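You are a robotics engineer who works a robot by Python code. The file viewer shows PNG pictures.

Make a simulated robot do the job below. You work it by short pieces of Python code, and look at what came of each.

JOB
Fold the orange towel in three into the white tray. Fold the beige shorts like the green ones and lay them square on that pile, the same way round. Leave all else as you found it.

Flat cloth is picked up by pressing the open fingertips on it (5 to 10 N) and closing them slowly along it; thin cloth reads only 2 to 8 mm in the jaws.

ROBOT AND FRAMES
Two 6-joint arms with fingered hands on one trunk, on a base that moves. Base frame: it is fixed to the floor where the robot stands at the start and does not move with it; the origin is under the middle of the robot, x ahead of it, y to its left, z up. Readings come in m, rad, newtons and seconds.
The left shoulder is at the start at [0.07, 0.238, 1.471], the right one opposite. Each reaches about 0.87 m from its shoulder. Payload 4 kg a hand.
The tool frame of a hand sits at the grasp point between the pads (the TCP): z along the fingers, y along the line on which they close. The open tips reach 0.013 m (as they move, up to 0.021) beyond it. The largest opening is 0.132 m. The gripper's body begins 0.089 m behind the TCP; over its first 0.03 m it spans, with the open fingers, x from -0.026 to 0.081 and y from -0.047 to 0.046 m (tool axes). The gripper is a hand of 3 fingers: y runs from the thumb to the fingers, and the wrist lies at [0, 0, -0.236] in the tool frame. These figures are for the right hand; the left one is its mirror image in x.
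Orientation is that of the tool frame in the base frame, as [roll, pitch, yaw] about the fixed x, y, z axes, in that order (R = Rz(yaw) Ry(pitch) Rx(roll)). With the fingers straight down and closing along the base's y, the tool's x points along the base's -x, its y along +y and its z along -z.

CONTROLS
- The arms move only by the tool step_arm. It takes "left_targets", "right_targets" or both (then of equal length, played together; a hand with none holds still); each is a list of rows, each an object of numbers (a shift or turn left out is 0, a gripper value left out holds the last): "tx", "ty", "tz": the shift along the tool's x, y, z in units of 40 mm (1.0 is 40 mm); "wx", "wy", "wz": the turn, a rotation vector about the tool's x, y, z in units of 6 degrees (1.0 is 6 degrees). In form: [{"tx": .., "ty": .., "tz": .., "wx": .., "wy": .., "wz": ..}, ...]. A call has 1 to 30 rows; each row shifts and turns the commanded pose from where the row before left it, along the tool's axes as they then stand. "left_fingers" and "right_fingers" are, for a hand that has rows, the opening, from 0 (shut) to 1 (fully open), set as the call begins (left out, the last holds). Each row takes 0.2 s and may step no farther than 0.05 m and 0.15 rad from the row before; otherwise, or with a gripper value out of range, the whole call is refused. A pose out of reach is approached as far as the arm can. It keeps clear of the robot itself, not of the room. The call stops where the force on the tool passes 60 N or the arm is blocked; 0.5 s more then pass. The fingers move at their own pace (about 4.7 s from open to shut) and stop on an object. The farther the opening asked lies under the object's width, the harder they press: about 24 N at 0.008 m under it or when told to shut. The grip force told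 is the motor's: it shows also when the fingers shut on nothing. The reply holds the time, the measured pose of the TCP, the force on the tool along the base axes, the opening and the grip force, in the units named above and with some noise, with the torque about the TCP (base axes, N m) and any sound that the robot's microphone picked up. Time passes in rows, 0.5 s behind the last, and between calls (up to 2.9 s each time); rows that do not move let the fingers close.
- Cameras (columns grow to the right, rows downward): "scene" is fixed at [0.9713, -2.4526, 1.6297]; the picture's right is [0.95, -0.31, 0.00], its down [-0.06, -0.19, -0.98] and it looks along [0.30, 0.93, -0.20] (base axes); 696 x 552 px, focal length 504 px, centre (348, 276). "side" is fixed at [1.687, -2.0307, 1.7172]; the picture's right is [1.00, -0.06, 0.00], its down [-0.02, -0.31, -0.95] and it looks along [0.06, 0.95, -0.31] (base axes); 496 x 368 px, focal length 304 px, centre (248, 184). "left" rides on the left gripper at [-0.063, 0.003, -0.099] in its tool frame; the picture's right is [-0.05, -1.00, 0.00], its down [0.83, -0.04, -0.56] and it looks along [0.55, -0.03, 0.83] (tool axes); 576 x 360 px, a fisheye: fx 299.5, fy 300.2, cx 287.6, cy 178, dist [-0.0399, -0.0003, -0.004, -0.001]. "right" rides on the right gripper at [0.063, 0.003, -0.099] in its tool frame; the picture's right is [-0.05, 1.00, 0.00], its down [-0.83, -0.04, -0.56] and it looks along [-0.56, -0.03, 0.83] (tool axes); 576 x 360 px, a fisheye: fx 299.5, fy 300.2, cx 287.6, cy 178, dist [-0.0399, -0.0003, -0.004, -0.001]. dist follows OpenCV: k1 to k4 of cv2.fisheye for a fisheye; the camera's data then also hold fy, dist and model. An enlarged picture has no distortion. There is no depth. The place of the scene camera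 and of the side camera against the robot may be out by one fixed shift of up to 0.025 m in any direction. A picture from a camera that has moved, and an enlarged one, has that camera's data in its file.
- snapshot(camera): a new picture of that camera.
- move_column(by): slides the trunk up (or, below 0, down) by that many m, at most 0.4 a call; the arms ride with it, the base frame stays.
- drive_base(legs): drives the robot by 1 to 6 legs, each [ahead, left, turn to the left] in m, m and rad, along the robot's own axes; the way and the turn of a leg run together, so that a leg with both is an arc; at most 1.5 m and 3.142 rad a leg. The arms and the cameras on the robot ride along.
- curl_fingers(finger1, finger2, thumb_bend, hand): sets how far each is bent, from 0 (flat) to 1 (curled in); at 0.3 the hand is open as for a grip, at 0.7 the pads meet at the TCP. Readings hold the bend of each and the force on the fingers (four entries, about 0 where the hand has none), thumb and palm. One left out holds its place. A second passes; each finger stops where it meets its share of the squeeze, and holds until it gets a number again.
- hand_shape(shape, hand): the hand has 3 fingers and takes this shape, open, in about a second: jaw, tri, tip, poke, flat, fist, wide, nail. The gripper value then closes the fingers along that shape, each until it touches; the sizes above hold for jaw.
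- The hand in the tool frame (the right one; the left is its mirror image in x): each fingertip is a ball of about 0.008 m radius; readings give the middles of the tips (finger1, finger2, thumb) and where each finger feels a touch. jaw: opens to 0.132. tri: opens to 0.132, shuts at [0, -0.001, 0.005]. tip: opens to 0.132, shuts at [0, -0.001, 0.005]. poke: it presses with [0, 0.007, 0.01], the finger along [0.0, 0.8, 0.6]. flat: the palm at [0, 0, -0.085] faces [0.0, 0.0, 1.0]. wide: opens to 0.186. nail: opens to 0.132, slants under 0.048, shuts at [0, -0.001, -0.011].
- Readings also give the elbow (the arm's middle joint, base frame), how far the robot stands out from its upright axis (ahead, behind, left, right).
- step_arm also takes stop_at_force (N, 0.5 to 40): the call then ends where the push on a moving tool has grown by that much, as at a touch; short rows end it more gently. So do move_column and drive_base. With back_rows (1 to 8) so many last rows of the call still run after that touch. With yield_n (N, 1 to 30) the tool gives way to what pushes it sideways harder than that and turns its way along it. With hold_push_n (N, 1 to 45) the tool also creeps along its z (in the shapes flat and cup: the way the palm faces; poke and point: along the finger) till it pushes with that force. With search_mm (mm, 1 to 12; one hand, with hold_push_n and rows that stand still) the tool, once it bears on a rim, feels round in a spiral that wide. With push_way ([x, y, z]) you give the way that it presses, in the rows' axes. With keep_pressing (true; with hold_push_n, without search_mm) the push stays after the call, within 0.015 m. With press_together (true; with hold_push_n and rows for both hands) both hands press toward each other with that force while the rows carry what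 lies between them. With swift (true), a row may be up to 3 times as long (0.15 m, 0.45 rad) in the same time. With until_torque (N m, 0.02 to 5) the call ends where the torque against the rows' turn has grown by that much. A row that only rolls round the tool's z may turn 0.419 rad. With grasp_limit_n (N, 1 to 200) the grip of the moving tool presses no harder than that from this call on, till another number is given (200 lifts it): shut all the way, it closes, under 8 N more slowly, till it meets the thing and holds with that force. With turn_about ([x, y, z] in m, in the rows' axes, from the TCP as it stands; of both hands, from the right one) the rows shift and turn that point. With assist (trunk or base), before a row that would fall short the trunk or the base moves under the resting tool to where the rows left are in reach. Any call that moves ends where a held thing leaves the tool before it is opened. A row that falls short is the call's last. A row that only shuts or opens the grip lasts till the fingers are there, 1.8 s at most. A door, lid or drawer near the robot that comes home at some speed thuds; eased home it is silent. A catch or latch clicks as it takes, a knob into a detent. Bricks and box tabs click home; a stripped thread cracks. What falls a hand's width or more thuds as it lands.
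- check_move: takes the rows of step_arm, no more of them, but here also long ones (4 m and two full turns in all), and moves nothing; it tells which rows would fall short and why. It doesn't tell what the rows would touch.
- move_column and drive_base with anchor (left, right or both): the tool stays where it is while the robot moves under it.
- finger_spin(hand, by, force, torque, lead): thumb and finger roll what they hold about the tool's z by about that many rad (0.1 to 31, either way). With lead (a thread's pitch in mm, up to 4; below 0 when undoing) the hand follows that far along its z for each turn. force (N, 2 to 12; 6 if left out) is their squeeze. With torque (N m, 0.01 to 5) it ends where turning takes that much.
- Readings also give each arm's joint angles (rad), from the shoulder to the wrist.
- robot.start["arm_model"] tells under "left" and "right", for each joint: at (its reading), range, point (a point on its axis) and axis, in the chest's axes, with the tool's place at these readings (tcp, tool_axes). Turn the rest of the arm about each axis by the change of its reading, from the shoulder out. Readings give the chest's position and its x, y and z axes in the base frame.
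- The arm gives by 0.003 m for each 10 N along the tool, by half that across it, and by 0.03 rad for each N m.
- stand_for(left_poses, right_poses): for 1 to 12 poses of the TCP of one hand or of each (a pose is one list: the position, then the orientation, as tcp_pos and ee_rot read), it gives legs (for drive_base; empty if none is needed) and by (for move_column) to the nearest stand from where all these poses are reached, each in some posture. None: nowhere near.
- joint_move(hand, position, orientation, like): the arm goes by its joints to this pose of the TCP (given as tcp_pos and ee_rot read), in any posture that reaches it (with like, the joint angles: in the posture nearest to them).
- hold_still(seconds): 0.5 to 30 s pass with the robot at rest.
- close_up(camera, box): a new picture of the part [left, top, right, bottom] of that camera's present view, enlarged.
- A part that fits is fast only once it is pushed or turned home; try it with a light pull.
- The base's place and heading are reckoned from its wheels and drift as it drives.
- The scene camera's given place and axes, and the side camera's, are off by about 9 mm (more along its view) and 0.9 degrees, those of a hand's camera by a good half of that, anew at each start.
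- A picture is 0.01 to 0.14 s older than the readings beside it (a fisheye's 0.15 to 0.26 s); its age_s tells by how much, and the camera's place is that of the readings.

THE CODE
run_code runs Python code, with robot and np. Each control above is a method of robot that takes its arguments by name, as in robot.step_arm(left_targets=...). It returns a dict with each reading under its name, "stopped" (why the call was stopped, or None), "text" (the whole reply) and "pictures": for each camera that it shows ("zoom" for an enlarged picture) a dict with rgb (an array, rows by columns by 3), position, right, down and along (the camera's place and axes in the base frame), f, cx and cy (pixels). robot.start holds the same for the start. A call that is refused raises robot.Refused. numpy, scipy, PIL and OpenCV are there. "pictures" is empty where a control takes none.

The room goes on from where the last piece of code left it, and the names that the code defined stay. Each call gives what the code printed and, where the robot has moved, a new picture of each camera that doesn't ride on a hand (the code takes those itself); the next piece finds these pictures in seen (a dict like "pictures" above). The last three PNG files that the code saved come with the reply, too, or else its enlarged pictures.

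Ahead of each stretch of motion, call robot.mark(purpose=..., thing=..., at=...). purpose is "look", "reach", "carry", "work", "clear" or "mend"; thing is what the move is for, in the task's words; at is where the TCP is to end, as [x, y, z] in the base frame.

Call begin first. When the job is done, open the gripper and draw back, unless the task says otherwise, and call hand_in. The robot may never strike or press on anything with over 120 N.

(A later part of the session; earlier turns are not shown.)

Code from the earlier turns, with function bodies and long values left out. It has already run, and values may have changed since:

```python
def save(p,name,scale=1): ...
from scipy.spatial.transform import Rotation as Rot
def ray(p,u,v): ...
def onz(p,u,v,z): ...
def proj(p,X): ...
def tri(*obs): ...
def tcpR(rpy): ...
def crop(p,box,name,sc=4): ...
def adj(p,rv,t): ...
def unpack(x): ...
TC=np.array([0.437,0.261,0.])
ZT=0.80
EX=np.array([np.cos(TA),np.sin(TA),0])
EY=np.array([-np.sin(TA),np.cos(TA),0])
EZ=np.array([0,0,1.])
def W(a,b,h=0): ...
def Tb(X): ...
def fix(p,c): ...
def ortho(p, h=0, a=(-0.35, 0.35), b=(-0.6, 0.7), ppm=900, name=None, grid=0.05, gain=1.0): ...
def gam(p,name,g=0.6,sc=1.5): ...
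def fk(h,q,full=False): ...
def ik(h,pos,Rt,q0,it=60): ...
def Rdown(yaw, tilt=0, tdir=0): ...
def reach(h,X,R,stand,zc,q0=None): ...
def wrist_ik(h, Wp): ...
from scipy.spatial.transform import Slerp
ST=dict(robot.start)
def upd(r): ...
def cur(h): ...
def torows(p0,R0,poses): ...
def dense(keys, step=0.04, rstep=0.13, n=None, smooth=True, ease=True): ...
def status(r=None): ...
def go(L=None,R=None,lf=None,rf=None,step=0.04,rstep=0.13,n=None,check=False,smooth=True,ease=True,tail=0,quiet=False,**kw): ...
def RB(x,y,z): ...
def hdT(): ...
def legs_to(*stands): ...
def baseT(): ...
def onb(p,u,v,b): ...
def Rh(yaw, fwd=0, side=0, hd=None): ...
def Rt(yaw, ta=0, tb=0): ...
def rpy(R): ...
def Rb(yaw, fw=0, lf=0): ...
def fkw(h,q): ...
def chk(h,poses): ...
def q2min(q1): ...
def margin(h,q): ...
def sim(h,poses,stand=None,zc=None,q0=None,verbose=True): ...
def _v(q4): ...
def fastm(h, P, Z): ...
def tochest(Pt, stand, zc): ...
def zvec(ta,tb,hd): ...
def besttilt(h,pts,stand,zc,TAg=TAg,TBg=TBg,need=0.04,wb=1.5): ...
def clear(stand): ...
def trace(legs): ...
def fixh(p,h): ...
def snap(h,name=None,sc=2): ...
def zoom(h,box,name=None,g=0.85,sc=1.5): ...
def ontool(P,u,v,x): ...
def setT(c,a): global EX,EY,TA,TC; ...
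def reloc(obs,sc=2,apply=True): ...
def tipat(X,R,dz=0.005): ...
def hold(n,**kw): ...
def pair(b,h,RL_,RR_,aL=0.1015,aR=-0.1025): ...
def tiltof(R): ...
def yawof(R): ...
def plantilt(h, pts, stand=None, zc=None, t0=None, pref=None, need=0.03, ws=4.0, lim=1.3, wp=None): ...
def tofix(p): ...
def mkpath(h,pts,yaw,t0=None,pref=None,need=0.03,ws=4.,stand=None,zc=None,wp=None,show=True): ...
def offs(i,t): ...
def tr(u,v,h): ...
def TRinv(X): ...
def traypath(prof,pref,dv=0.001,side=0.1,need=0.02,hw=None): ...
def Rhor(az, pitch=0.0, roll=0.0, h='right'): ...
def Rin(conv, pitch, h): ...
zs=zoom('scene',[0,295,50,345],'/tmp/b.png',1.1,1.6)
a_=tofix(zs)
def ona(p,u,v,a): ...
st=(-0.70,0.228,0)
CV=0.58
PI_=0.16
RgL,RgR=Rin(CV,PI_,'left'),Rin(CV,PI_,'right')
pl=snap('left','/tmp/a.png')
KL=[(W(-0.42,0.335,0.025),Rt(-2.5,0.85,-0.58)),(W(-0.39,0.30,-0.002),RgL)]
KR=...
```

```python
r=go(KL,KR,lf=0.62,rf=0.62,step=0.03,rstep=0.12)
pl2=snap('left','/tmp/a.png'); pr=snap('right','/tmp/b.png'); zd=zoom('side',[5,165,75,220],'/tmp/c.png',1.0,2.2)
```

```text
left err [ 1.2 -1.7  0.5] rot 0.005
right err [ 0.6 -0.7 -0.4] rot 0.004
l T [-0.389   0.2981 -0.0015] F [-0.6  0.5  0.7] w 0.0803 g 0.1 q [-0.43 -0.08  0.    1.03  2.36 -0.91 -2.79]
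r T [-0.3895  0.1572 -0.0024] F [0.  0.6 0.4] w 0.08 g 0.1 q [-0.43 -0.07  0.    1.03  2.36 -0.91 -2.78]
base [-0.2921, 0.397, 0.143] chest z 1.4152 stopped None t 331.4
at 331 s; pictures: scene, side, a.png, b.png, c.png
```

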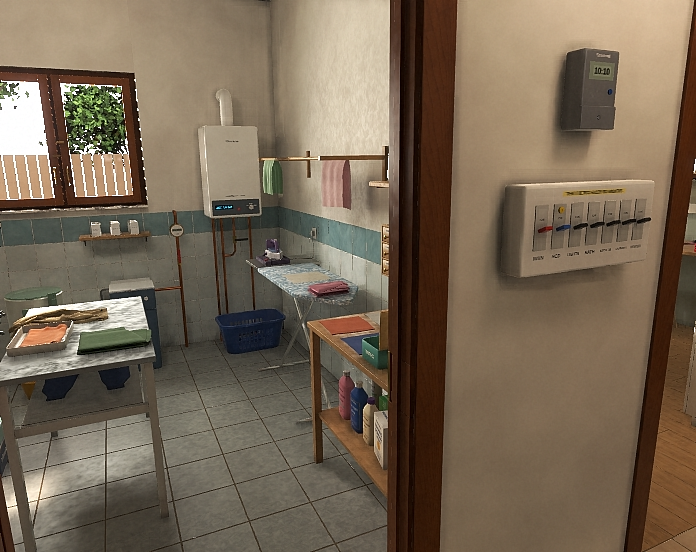

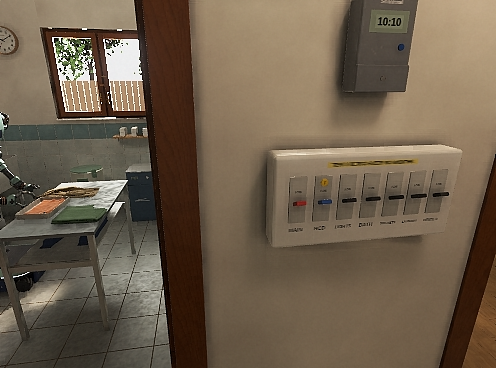

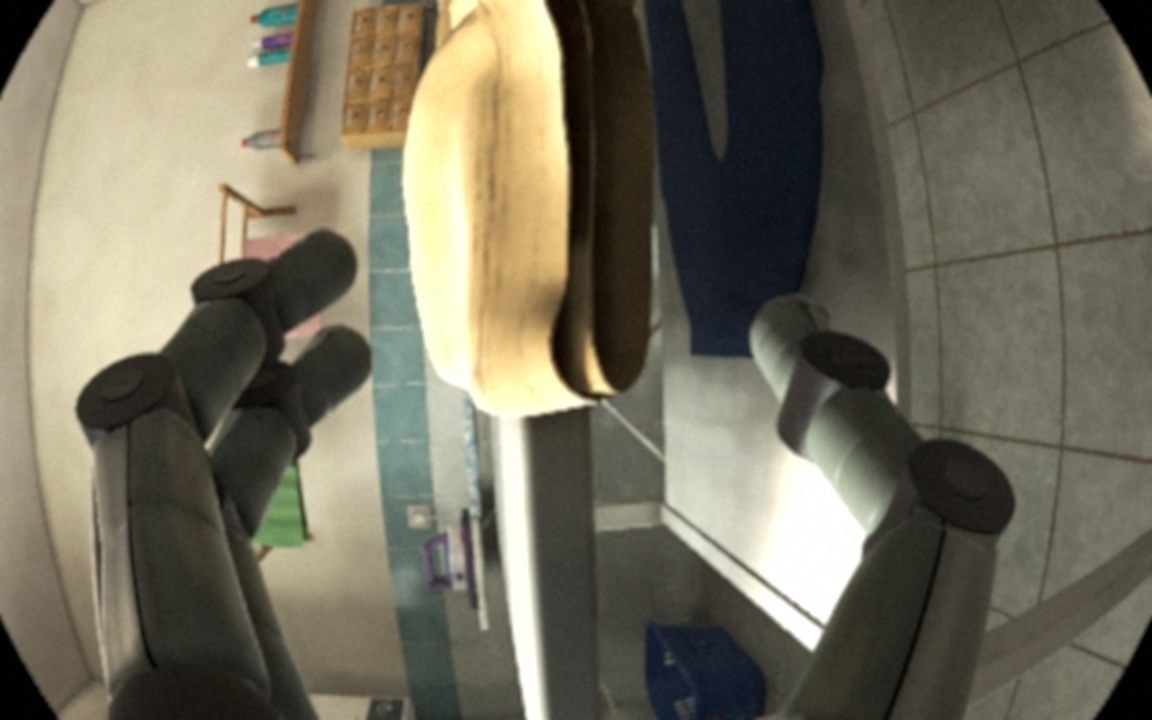

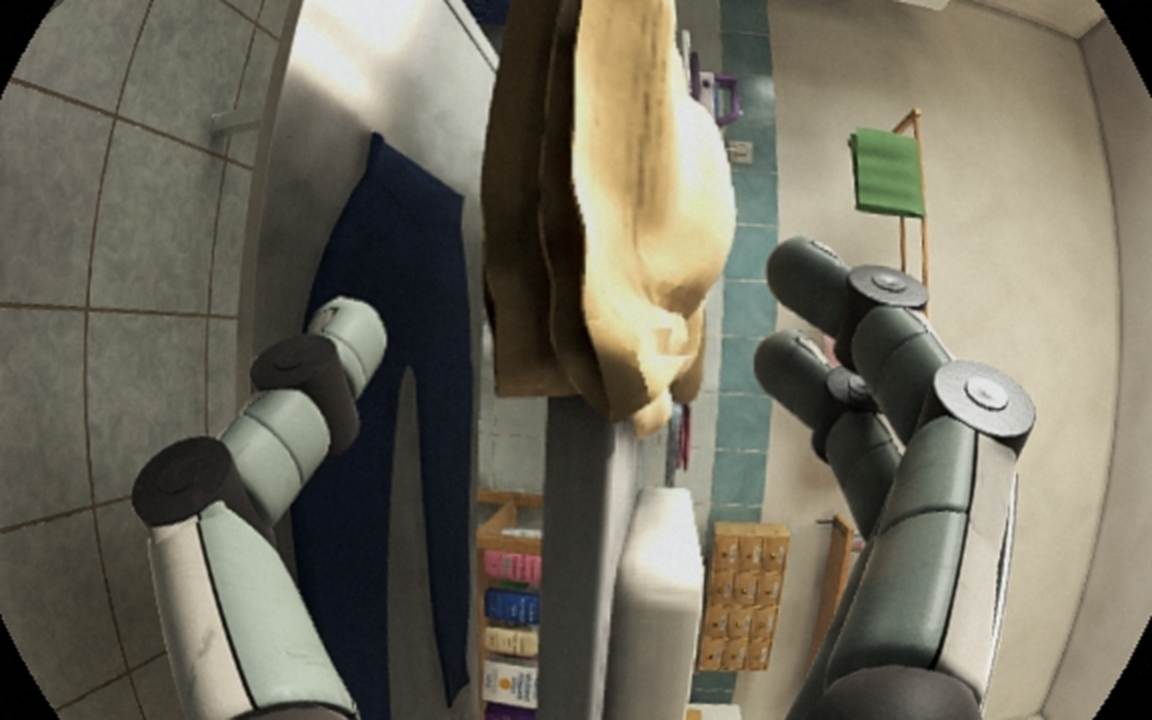

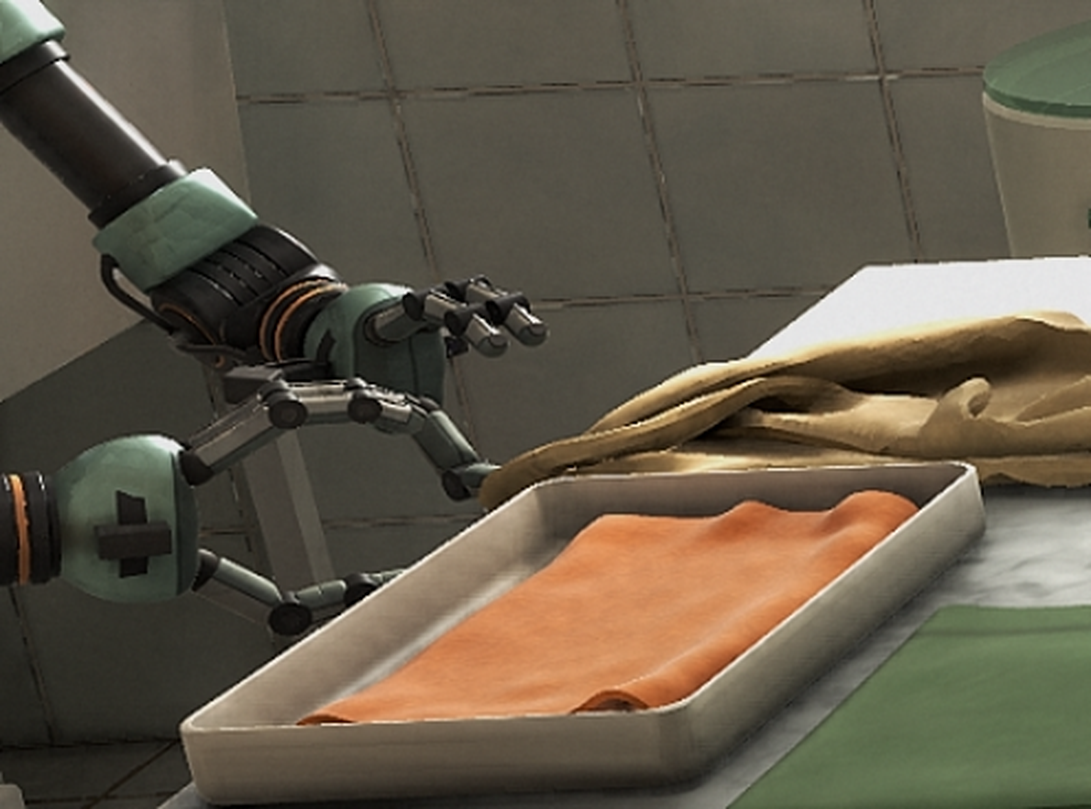

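```python
for nm,u0,u1 in [('inner apex',(580,250),(614,394)),('outer apex',(587,262),(597,400))]:
    X,res=tri((pl,u0[0]/2,u0[1]/2),(pl2,u1[0]/2,u1[1]/2)); print(nm,Tb(X).round(3),res)
print('table top edge',[Tb(onz(pl,u/2,v/2,ZT)).round(3) for u,v in ((680,346),(1000,344),(1133,343))])
print('edge heights L',ona(pl2,528/2,450/2,-0.30).round(3),ona(pl2,595/2,450/2,-0.30).round(3),'R',ona(pr,613/2,450/2,-0.30).round(3),ona(pr,546/2,450/2,-0.30).round(3))
for nm,u in [('C2',(497,395)),('C1',(610,420)),('low edge',(487,290)),('up edge',(584,290)),('up inner',(550,290))]: print(nm,ona(pr,u[0]/2,u[1]/2,-0.338).round(3))
for nm,u in [('low edge',(650,300)),('up edge',(562,300))]: print(nm,ona(pl2,u[0]/2,u[1]/2,-0.34).round(3))
for h in ('left','right'):
    p,R=cur(h); print(h,np.round([Tb(p+R@np.array(t)) for t in ST[h+'_fingertips']],3))
```

```text
inner apex [-0.339  0.316 -0.026] [0.0033, 0.0033]
outer apex [-0.335  0.318 -0.022] [0.0036, 0.0036]
table top edge [array([-0.307,  0.352,  0.   ]), array([-0.309,  0.482,  0.   ]), array([-0.311,  0.546,  0.   ])]
edge heights L [-0.3    0.335 -0.001] [-0.3    0.337 -0.024] R [-0.3    0.119  0.001] [-0.3    0.117 -0.024]
C2 [-0.338  0.14  -0.032]
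C1 [-0.338  0.134  0.003]
low edge [-0.338  0.172 -0.037]
up edge [-0.338  0.172 -0.007]
up inner [-0.338  0.172 -0.017]
low edge [-0.34   0.288 -0.035]
up edge [-0.34   0.287 -0.009]
left [[-0.385  0.281  0.046]
 [-0.371  0.301  0.045]
 [-0.392  0.3   -0.051]]
right [[-0.385  0.173  0.045]
 [-0.372  0.154  0.045]
 [-0.394  0.155 -0.052]]
at 331 s; pictures: none, as the robot has not moved
```

```python
bL,bR=0.297,0.160
r=go([(W(-0.316,bL,-0.002),RgL)],[(W(-0.316,bR,-0.002),RgR)],step=0.015,stop_at_force=6)
pl=snap('left','/tmp/a.png'); pr=snap('right','/tmp/b.png')
```

```text
left err [-0.1  0.5 -1.3] rot 0.007
right err [ 0.7 -0.8 -0.2] rot 0.005
l T [-0.316   0.2975 -0.0033] F [-0.3  0.2  0.6] w 0.0803 g 0.0 q [-0.27 -0.08  0.    0.95  2.32 -0.83 -2.71]
r T [-0.3154  0.1591 -0.0022] F [-0.2  0.8  0.4] w 0.08 g 0.0 q [-0.27 -0.07  0.    0.95  2.32 -0.84 -2.71]
base [-0.2921, 0.397, 0.143] chest z 1.4152 stopped None t 335.0
at 335 s; pictures: scene, side, a.png, b.png
```

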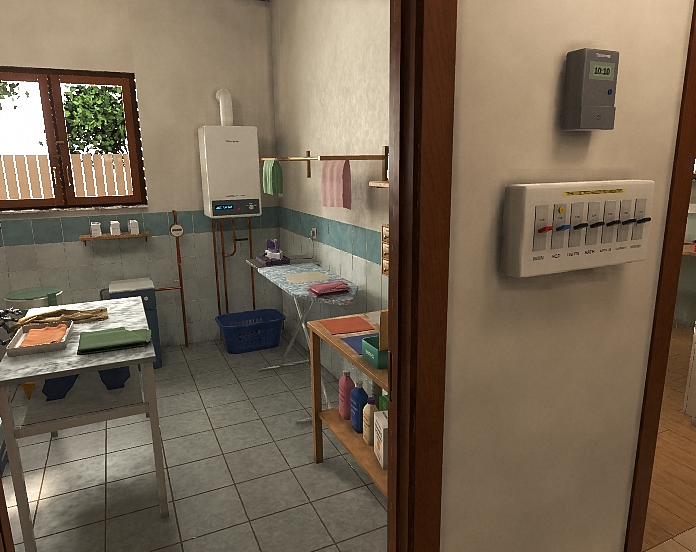

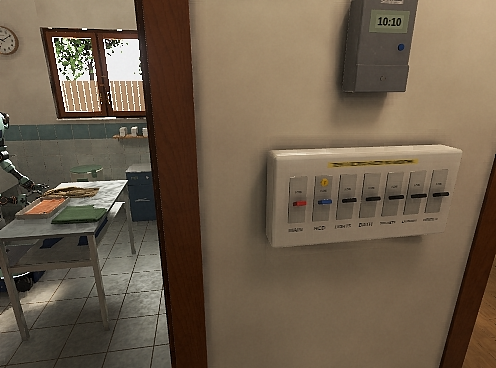

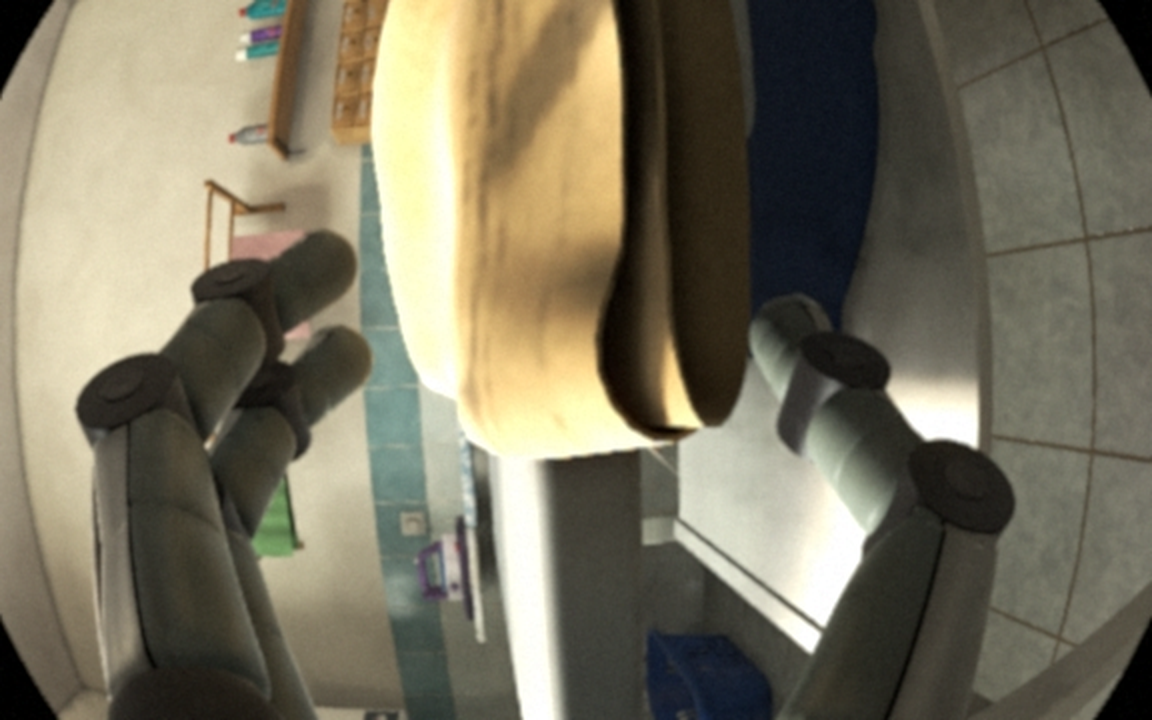

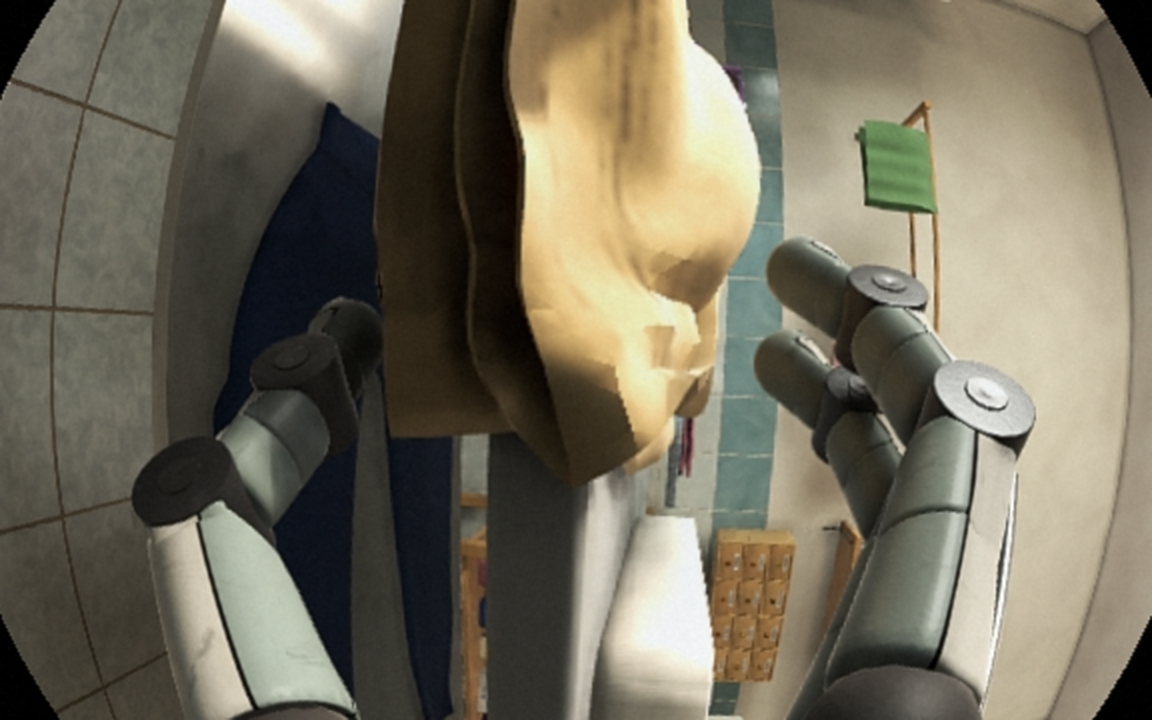

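```python
def lin(h,keys,ns):
    # rows through table points with the present orientation; ns rows for each leg
    p,R=cur(h); D=[]; a=Tb(p)
    for k,n in zip(keys,ns):
        k=np.array(k,float); D+=[(W(*(a+(k-a)*(i+1)/n)),R) for i in range(n)]; a=k
    return torows(p,R,D)
rl=lin('left',[(-0.321,bL,0.0),(-0.333,bL,0.006),(-0.333,bL,0.006)],[5,7,4]); rr=lin('right',[(-0.321,bR,0.0),(-0.332,bR,0.006),(-0.332,bR,0.006)],[5,7,4])
r=upd(robot.step_arm(left_targets=rl,right_targets=rr,left_fingers=0.0,right_fingers=0.0)); status()
pl=snap('left','/tmp/a.png'); pr=snap('right','/tmp/b.png')
```

```text
l T [-0.3328  0.2974  0.0062] F [ 0.1 -0.1  1.5] w 0.0 g 24.5 q [-0.35 -0.09  0.    1.05  2.29 -0.82 -2.69]
r T [-0.3323  0.1612  0.0061] F [0.  0.8 0.8] w 0.0 g 23.8 q [-0.34 -0.08  0.    1.04  2.3  -0.83 -2.69]
base [-0.2921, 0.397, 0.143] chest z 1.4152 stopped None t 338.7
at 339 s; pictures: scene, side, a.png, b.png
```

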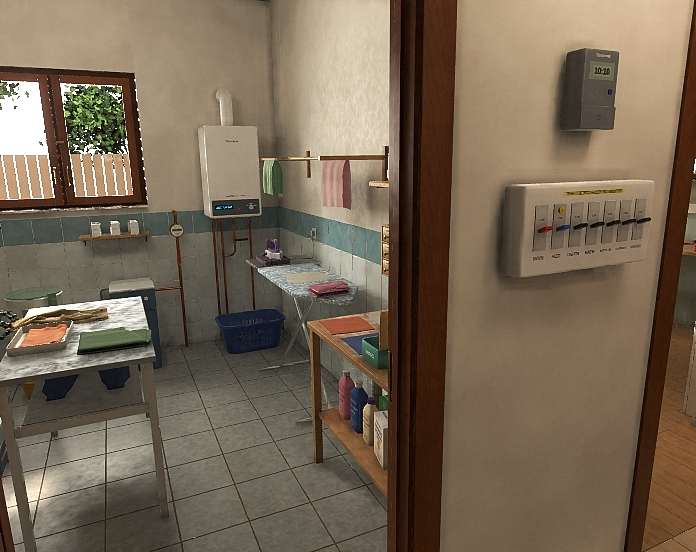

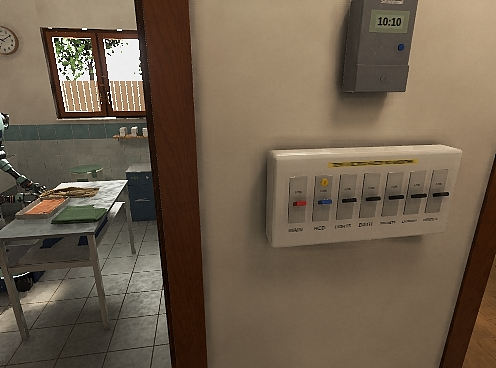

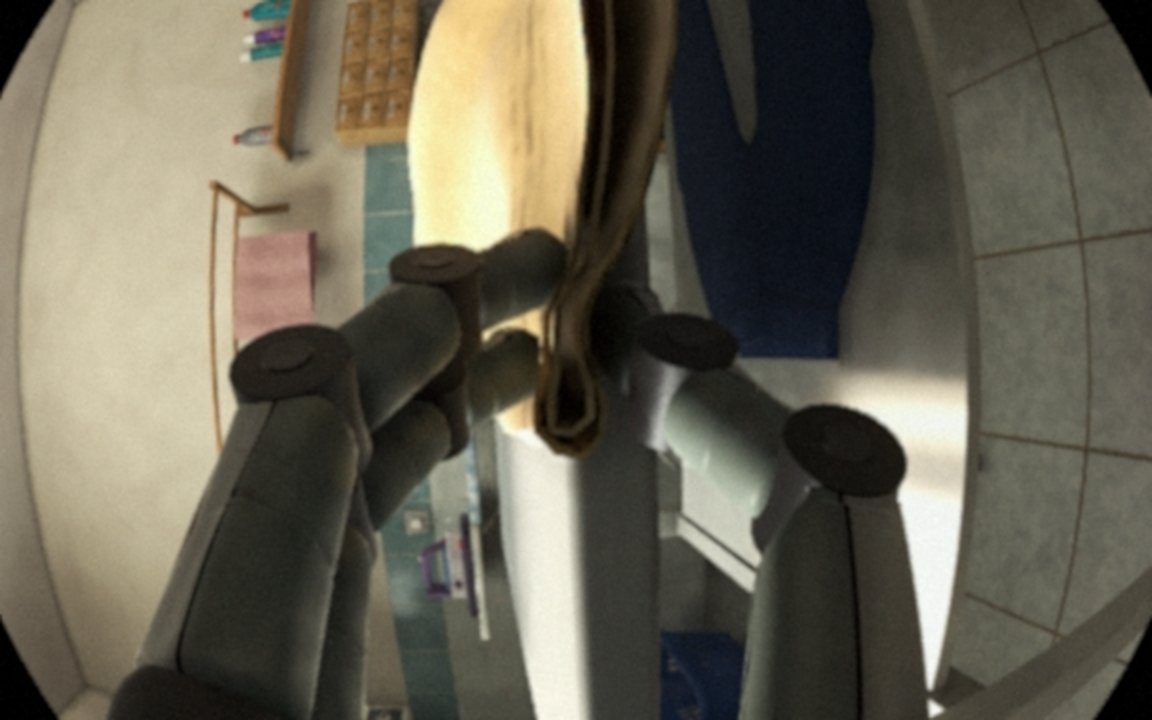

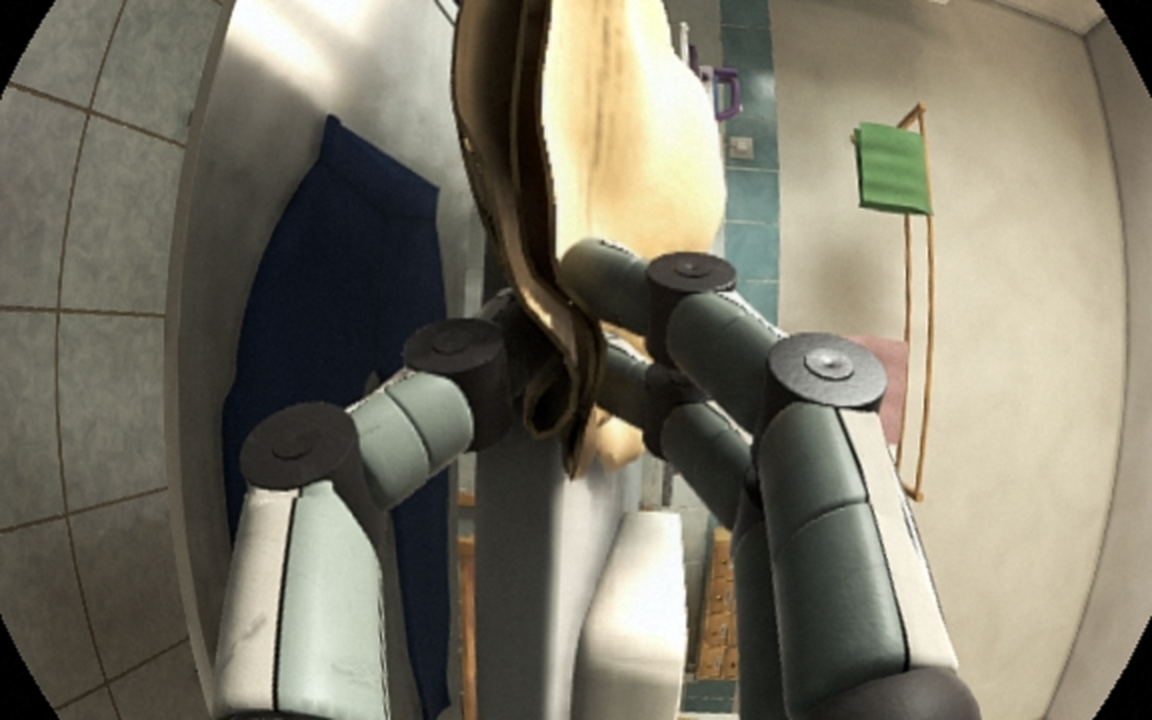

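```python
def pairp(M,hd=0.,al=0.,ph=0.6,D=0.136,cl=0.58,cr=0.58):
    # M table coords; hd heading of the forward axis; al raises the right hand; ph leans the hands forward
    fw=np.cos(hd)*EX+np.sin(hd)*EY; lf=np.cross(EZ,fw)
    Ra=Rot.from_rotvec(-fw*al).as_matrix()
    el=np.sin(ph)*fw-np.cos(ph)*EZ; n=np.cos(ph)*fw+np.sin(ph)*EZ; out=[]
    for sg,cv in((1,cl),(-1,cr)):
        z=np.cos(cv)*el-sg*np.sin(cv)*lf
        out.append((W(*M)+Ra@(sg*D/2*lf),Ra@np.stack([np.cross(n,z),n,z],1)))
    return out
def pairm(P,stand=None,zc=None):
    stand=baseT() if stand is None else stand; zc=ST['chest position'][2] if zc is None else zc; ms=[]
    for h,(p,R) in zip(('left','right'),P):
        z=R[:,2]; c,s_=np.cos(stand[2]),np.sin(stand[2]); za,zb=z@EX,z@EY
        ms.append(round(float(fastm(h,tochest(Tb(p),stand,zc),np.array([[c*za+s_*zb,-s_*za+c*zb,z[2]]]))[0][0]),2))
    return ms
print([Tb(p).round(3) for p,R in pairp((0,0.2,0.5),al=0.17)])
for M,al_ in [((-0.32,0.229,0.06),0.0),((-0.27,0.225,0.15),0.04),((-0.20,0.22,0.27),0.08),((-0.13,0.21,0.40),0.13),((-0.07,0.205,0.48),0.17),((-0.04,0.205,0.55),0.17)]:
    for zc in (1.415,1.49):
        print(M,zc,[(ph,pairm(pairp(M,0,al_,ph),zc=zc)) for ph in (0.4,0.6,0.8,1.0,1.2)])
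```

```text
[array([-0.   ,  0.267,  0.488]), array([-0.   ,  0.133,  0.512])]
(-0.32, 0.229, 0.06) 1.415 [(0.4, [0.0, 0.0]), (0.6, [-0.0, 0.0]), (0.8, [0.01, 0.01]), (1.0, [0.02, 0.03]), (1.2, [0.04, 0.04])]
(-0.32, 0.229, 0.06) 1.49 [(0.4, [0.04, 0.04]), (0.6, [0.04, 0.04]), (0.8, [0.05, 0.05]), (1.0, [0.05, 0.06]), (1.2, [0.06, 0.07])]
(-0.27, 0.225, 0.15) 1.415 [(0.4, [-0.01, -0.05]), (0.6, [-0.03, -0.06]), (0.8, [-0.03, -0.05]), (1.0, [-0.02, -0.03]), (1.2, [-0.01, -0.0])]
(-0.27, 0.225, 0.15) 1.49 [(0.4, [0.03, -0.0]), (0.6, [0.02, -0.0]), (0.8, [0.02, 0.01]), (1.0, [0.03, 0.02]), (1.2, [0.04, 0.04])]
(-0.2, 0.22, 0.27) 1.415 [(0.4, [-0.01, -0.08]), (0.6, [-0.04, -0.1]), (0.8, [-0.07, -0.11]), (1.0, [-0.08, -0.1]), (1.2, [-0.07, -0.06])]
(-0.2, 0.22, 0.27) 1.49 [(0.4, [0.02, -0.04]), (0.6, [0.0, -0.05]), (0.8, [-0.01, -0.05]), (1.0, [-0.02, -0.03]), (1.2, [-0.01, -0.0])]
(-0.13, 0.21, 0.4) 1.415 [(0.4, [0.06, -0.07]), (0.6, [-0.03, -0.0]), (0.8, [-0.07, -0.07]), (1.0, [-0.11, -0.08]), (1.2, [-0.14, -0.06])]
(-0.13, 0.21, 0.4) 1.49 [(0.4, [0.02, 0.01]), (0.6, [-0.01, -0.04]), (0.8, [-0.04, -0.05]), (1.0, [-0.07, -0.04]), (1.2, [-0.08, -0.02])]
(-0.07, 0.205, 0.48) 1.415 [(0.4, [0.15, -0.09]), (0.6, [0.14, 0.01]), (0.8, [0.05, 0.11]), (1.0, [-0.05, 0.08]), (1.2, [-0.11, 0.03])]
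(-0.07, 0.205, 0.48) 1.49 [(0.4, [0.16, 0.03]), (0.6, [0.09, 0.11]), (0.8, [-0.01, 0.05]), (1.0, [-0.05, -0.0]), (1.2, [-0.08, 0.0])]
(-0.04, 0.205, 0.55) 1.415 [(0.4, [0.14, -0.08]), (0.6, [0.21, -0.0]), (0.8, [0.15, 0.11]), (1.0, [0.08, 0.17]), (1.2, [-0.01, 0.15])]
(-0.04, 0.205, 0.55) 1.49 [(0.4, [0.22, -0.0]), (0.6, [0.17, 0.1]), (0.8, [0.11, 0.15]), (1.0, [0.01, 0.12]), (1.2, [-0.07, 0.08])]
at 339 s; pictures: none, as the robot has not moved
```

```python
def pairfit(M,hd,al,ph0,stand=None,zc=None,D=0.136,need=0.04,wph=1.0,c0=0.58,phs=None):
    best=None
    for ph in (np.arange(-0.3,1.45,0.05) if phs is None else phs):
        cs=np.arange(0.3,1.15,0.03); ms=np.array([pairm(pairp(M,hd,al,ph,D,c,c),stand,zc) for c in cs]); tot=wph*(ph-ph0)**2; pick=[]
        for j in (0,1):
            c_=(cs-c0)**2*2+np.where(ms[:,j]<need,10+100*(need-ms[:,j]),0); k=c_.argmin(); tot+=c_[k]; pick.append((cs[k],ms[k,j]))
        if best is None or tot<best[0]: best=(tot,ph,pick)
    _,ph,pk=best; print(np.round(M,3),'al',al,'ph %.2f cl %.2f cr %.2f m %.2f %.2f'%(ph,pk[0][0],pk[1][0],pk[0][1],pk[1][1]))
    return pairp(M,hd,al,ph,D,pk[0][0],pk[1][0])
keysU=[((-0.29,0.227,0.15),0.02,1.15),((-0.21,0.222,0.27),0.07,0.9),((-0.13,0.213,0.39),0.12,0.7),((-0.07,0.207,0.48),0.17,0.6),((-0.04,0.205,0.56),0.17,0.6)]
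PU=[pairfit(M,0,al_,ph,zc=1.49,wph=6,phs=np.arange(ph-0.2,ph+0.21,0.05)) for M,al_,ph in keysU]
pL,RL=cur('left');pR,RR_=cur('right')
sim('left',[(pL+0.075*EZ,RL)]+[p[0] for p in PU],zc=1.49); sim('right',[(pR+0.075*EZ,RR_)]+[p[1] for p in PU],zc=1.49);
```

```text
[-0.29   0.227  0.15 ] al 0.02 ph 1.15 cl 0.60 cr 0.60 m 0.04 0.05
[-0.21   0.222  0.27 ] al 0.07 ph 0.90 cl 0.66 cr 0.69 m 0.05 0.06
[-0.13   0.213  0.39 ] al 0.12 ph 0.70 cl 0.66 cr 0.69 m 0.05 0.06
[-0.07   0.207  0.48 ] al 0.17 ph 0.60 cl 0.57 cr 0.57 m 0.09 0.09
[-0.04   0.205  0.56 ] al 0.17 ph 0.60 cl 0.57 cr 0.57 m 0.17 0.08
l [-0.33  0.3   0.08] e 0.000 q [-0.35 -0.08  0.    1.06  2.29 -0.81 -2.67] m 0.07 j1 elbow [-0.71  0.44  0.38]
l [-0.29  0.29  0.15] e 0.000 q [-0.45 -0.1   0.    1.57  1.52 -0.61 -1.61] m 0.05 j1 elbow [-0.74  0.43  0.39]
l [-0.21  0.29  0.27] e 0.000 q [-0.23 -0.09  0.    1.9   0.83 -0.98 -0.58] m 0.06 j1 elbow [-0.67  0.44  0.37]
l [-0.13  0.28  0.38] e 0.000 q [ 0.19 -0.09  0.    1.89  0.68 -1.39 -0.09] m 0.06 j1 elbow [-0.54  0.44  0.38]
l [-0.07  0.27  0.47] e 0.000 q [ 0.53 -0.12  0.    1.74  0.58 -1.6   0.13] m 0.09 j1 elbow [-0.44  0.43  0.43]
l [-0.04  0.27  0.55] e 0.000 q [ 0.76 -0.12  0.    1.63  0.59 -1.68  0.22] m 0.17 j1 elbow [-0.39  0.43  0.48]
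r [-0.33  0.16  0.08] e 0.000 q [-0.34 -0.08  0.    1.05  2.28 -0.82 -2.67] m 0.07 j1 elbow [-0.71  0.02  0.38]
r [-0.29  0.16  0.15] e 0.000 q [-0.45 -0.11  0.    1.61  1.43 -0.6  -1.56] m 0.04 j1 elbow [-0.75  0.03  0.39]
r [-0.21  0.15  0.27] e 0.000 q [-0.21 -0.1   0.    1.96  0.69 -1.08 -0.55] m 0.05 j1 elbow [-0.67  0.02  0.37]
r [-0.13  0.15  0.4 ] e 0.000 q [ 0.27 -0.1   0.    1.94  0.5  -1.6  -0.13] m 0.05 j1 elbow [-0.52  0.02  0.39]
r [-0.07  0.14  0.49] e 0.000 q [ 0.67 -0.18  0.    1.75  0.26 -1.85 -0.01] m 0.08 j1 elbow [-0.41  0.05  0.46]
r [-0.04  0.14  0.57] e 0.000 q [ 0.91 -0.15  0.    1.59  0.31 -1.93  0.06] m 0.08 j5 elbow [-0.36  0.04  0.52]
at 339 s; pictures: none, as the robot has not moved
```

```python
robot.mark(purpose='carry',thing='beige shorts',at=[float(x) for x in PU[-1][1][0]])
r=upd(robot.move_column(by=0.074)); status()
LU=[p[0] for p in PU]; RU=[p[1] for p in PU]
r=go(LU,RU,check=True,step=0.03,rstep=0.08)
if 'fall short' not in r['text']:
    r=go(LU,RU,step=0.028,rstep=0.08)
zs=zoom('scene',[10,190,140,340],'/tmp/a.png'); zd=zoom('side',[35,105,125,210],'/tmp/b.png',0.85,2.0)
pr=snap('right','/tmp/c.png')
```

```text
l T [-0.3328  0.2977  0.0792] F [-0.6  0.   0.3] w 0.0 g 24.3 q [-0.35 -0.08  0.    1.05  2.29 -0.82 -2.69]
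r T [-0.3315  0.161   0.0789] F [0.2 1.1 0. ] w 0.0 g 23.6 q [-0.34 -0.08  0.    1.03  2.3  -0.83 -2.69]
base [-0.2921, 0.397, 0.143] chest z 1.4888 stopped None t 340.3
22 rows: every row is in reach
left fingertips at the last pose, as now bent (base frame): [[0.36, 0.521, 1.357], [0.365, 0.54, 1.343], [0.348, 0.528, 1.342]]
right fingertips at the last pose, as now bent (base frame): [[0.374, 0.418, 1.375], [0.385, 0.398, 1.369], [0.366, 0.404, 1.363]]
left err [-2.1 -2.7  2.4] rot 0.009
right err [-1.4  1.8  0.5] rot 0.006
l T [-0.0424  0.2696  0.5509] F [-0.2 -0.1  0. ] w 0.0 g 24.2 q [ 0.74 -0.14  0.    1.67  0.56 -1.7   0.22]
r T [-0.0411  0.14    0.572 ] F [-0.1  0.4 -1.5] w 0.0 g 23.8 q [ 0.9  -0.15  0.    1.64  0.3  -1.95  0.06]
base [-0.2921, 0.397, 0.143] chest z 1.4888 stopped None t 346.1
at 347 s; pictures: scene, side, a.png, b.png, c.png
```

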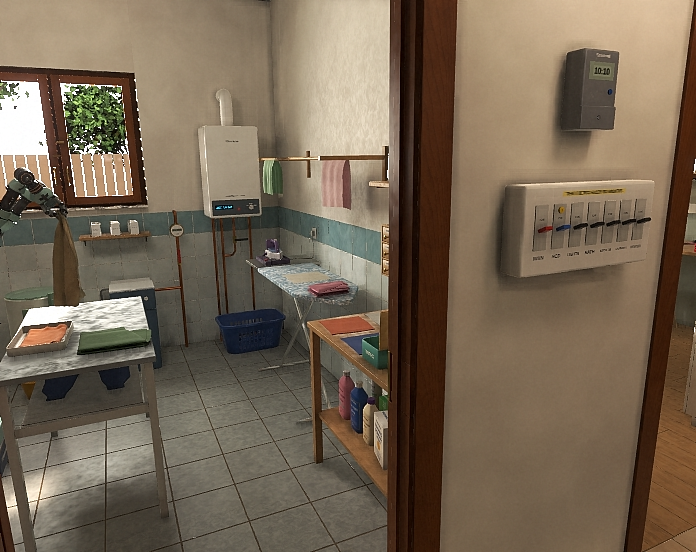

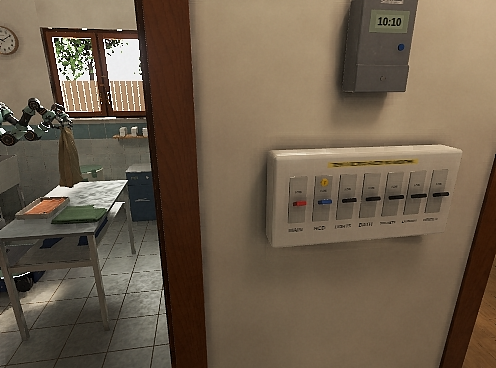

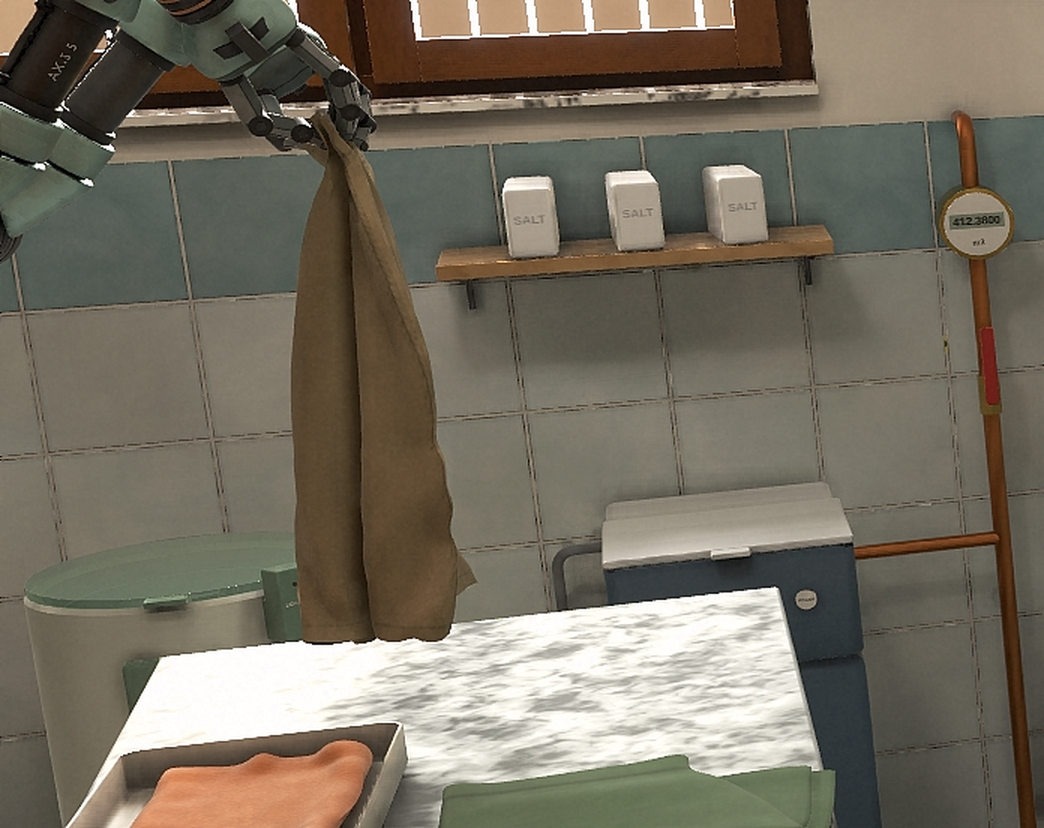

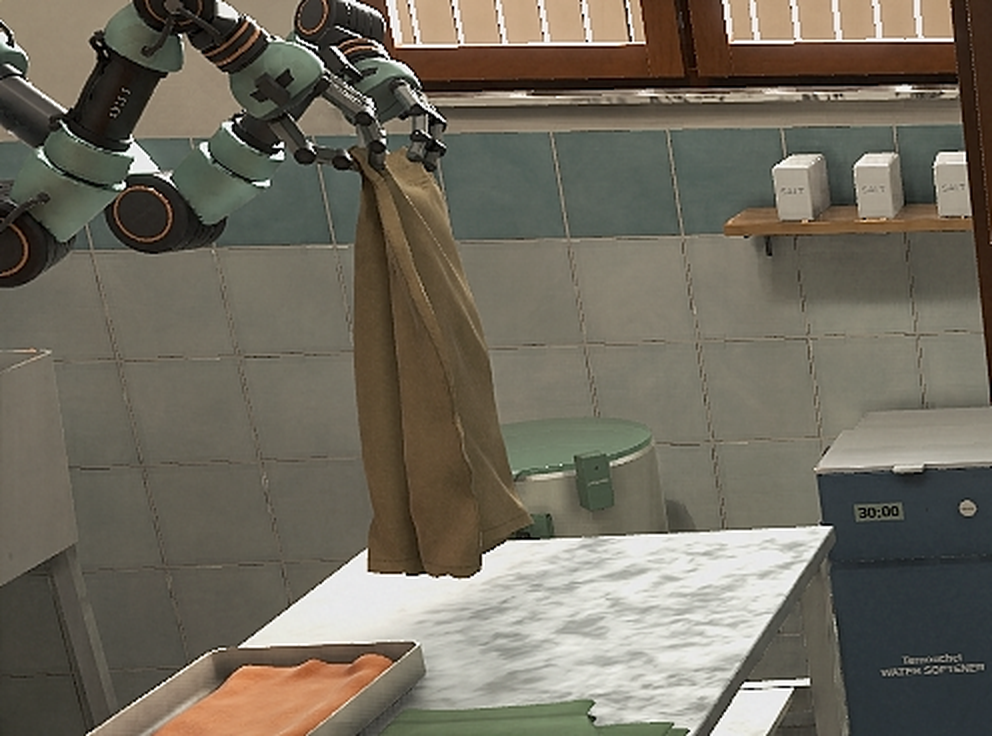

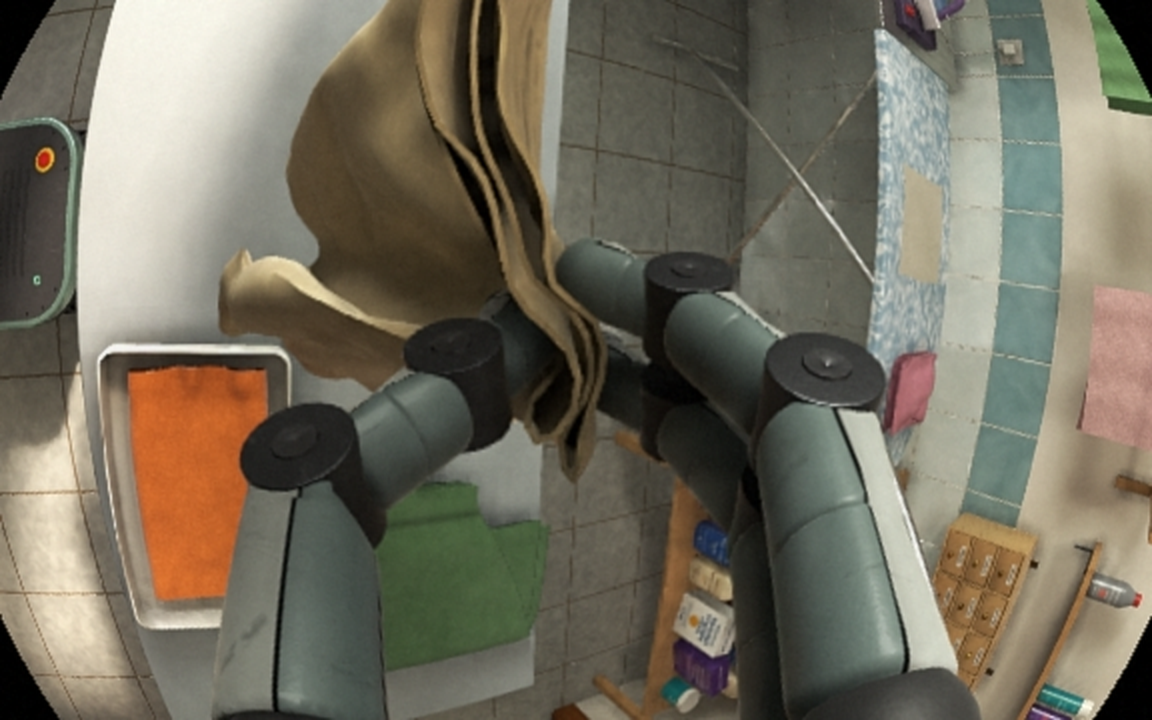

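```python
P1_=pairfit((-0.035,0.23,0.558),0,0.0,0.6,wph=6,phs=np.arange(0.5,0.8,0.05))
P2_=pairfit((-0.03,0.258,0.556),0,-0.24,0.6,wph=6,phs=np.arange(0.5,0.8,0.05))
r=go([P1_[0],P2_[0]],[P1_[1],P2_[1]],check=True,step=0.015,rstep=0.05)
if 'fall short' not in r['text']:
    robot.mark(purpose='mend',thing='beige shorts',at=[float(x) for x in P2_[1][0]])
    r=go([P1_[0],P2_[0]],[P1_[1],P2_[1]],step=0.015,rstep=0.05)
zs=zoom('scene',[10,190,140,340],'/tmp/a.png'); zd=zoom('side',[35,105,125,210],'/tmp/b.png',0.85,2.0)
pr=snap('right','/tmp/c.png')
```

```text
[-0.035  0.23   0.558] al 0.0 ph 0.60 cl 0.57 cr 0.57 m 0.19 0.19
[-0.03   0.258  0.556] al -0.24 ph 0.60 cl 0.57 cr 0.57 m 0.07 0.18
10 rows: every row is in reach
left fingertips at the last pose, as now bent (base frame): [[0.365, 0.575, 1.373], [0.369, 0.598, 1.367], [0.352, 0.587, 1.363]]
right fingertips at the last pose, as now bent (base frame): [[0.378, 0.469, 1.348], [0.387, 0.453, 1.333], [0.369, 0.461, 1.332]]
left err [ 0.1  0.  -0.4] rot 0.006
right err [-1.8 -0.7  1.3] rot 0.007
l T [-0.0299  0.3241  0.5718] F [ 0.   0.  -1.5] w 0.0 g 24.1 q [ 0.94 -0.17  0.    1.57  0.23 -1.95  0.01]
r T [-0.0319  0.1915  0.5411] F [-0.1  0.6 -0.5] w 0.0 g 23.8 q [ 0.73 -0.11  0.    1.62  0.65 -1.62  0.22]
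base [-0.2921, 0.397, 0.143] chest z 1.4888 stopped None t 353.1
at 354 s; pictures: scene, side, a.png, b.png, c.png
```

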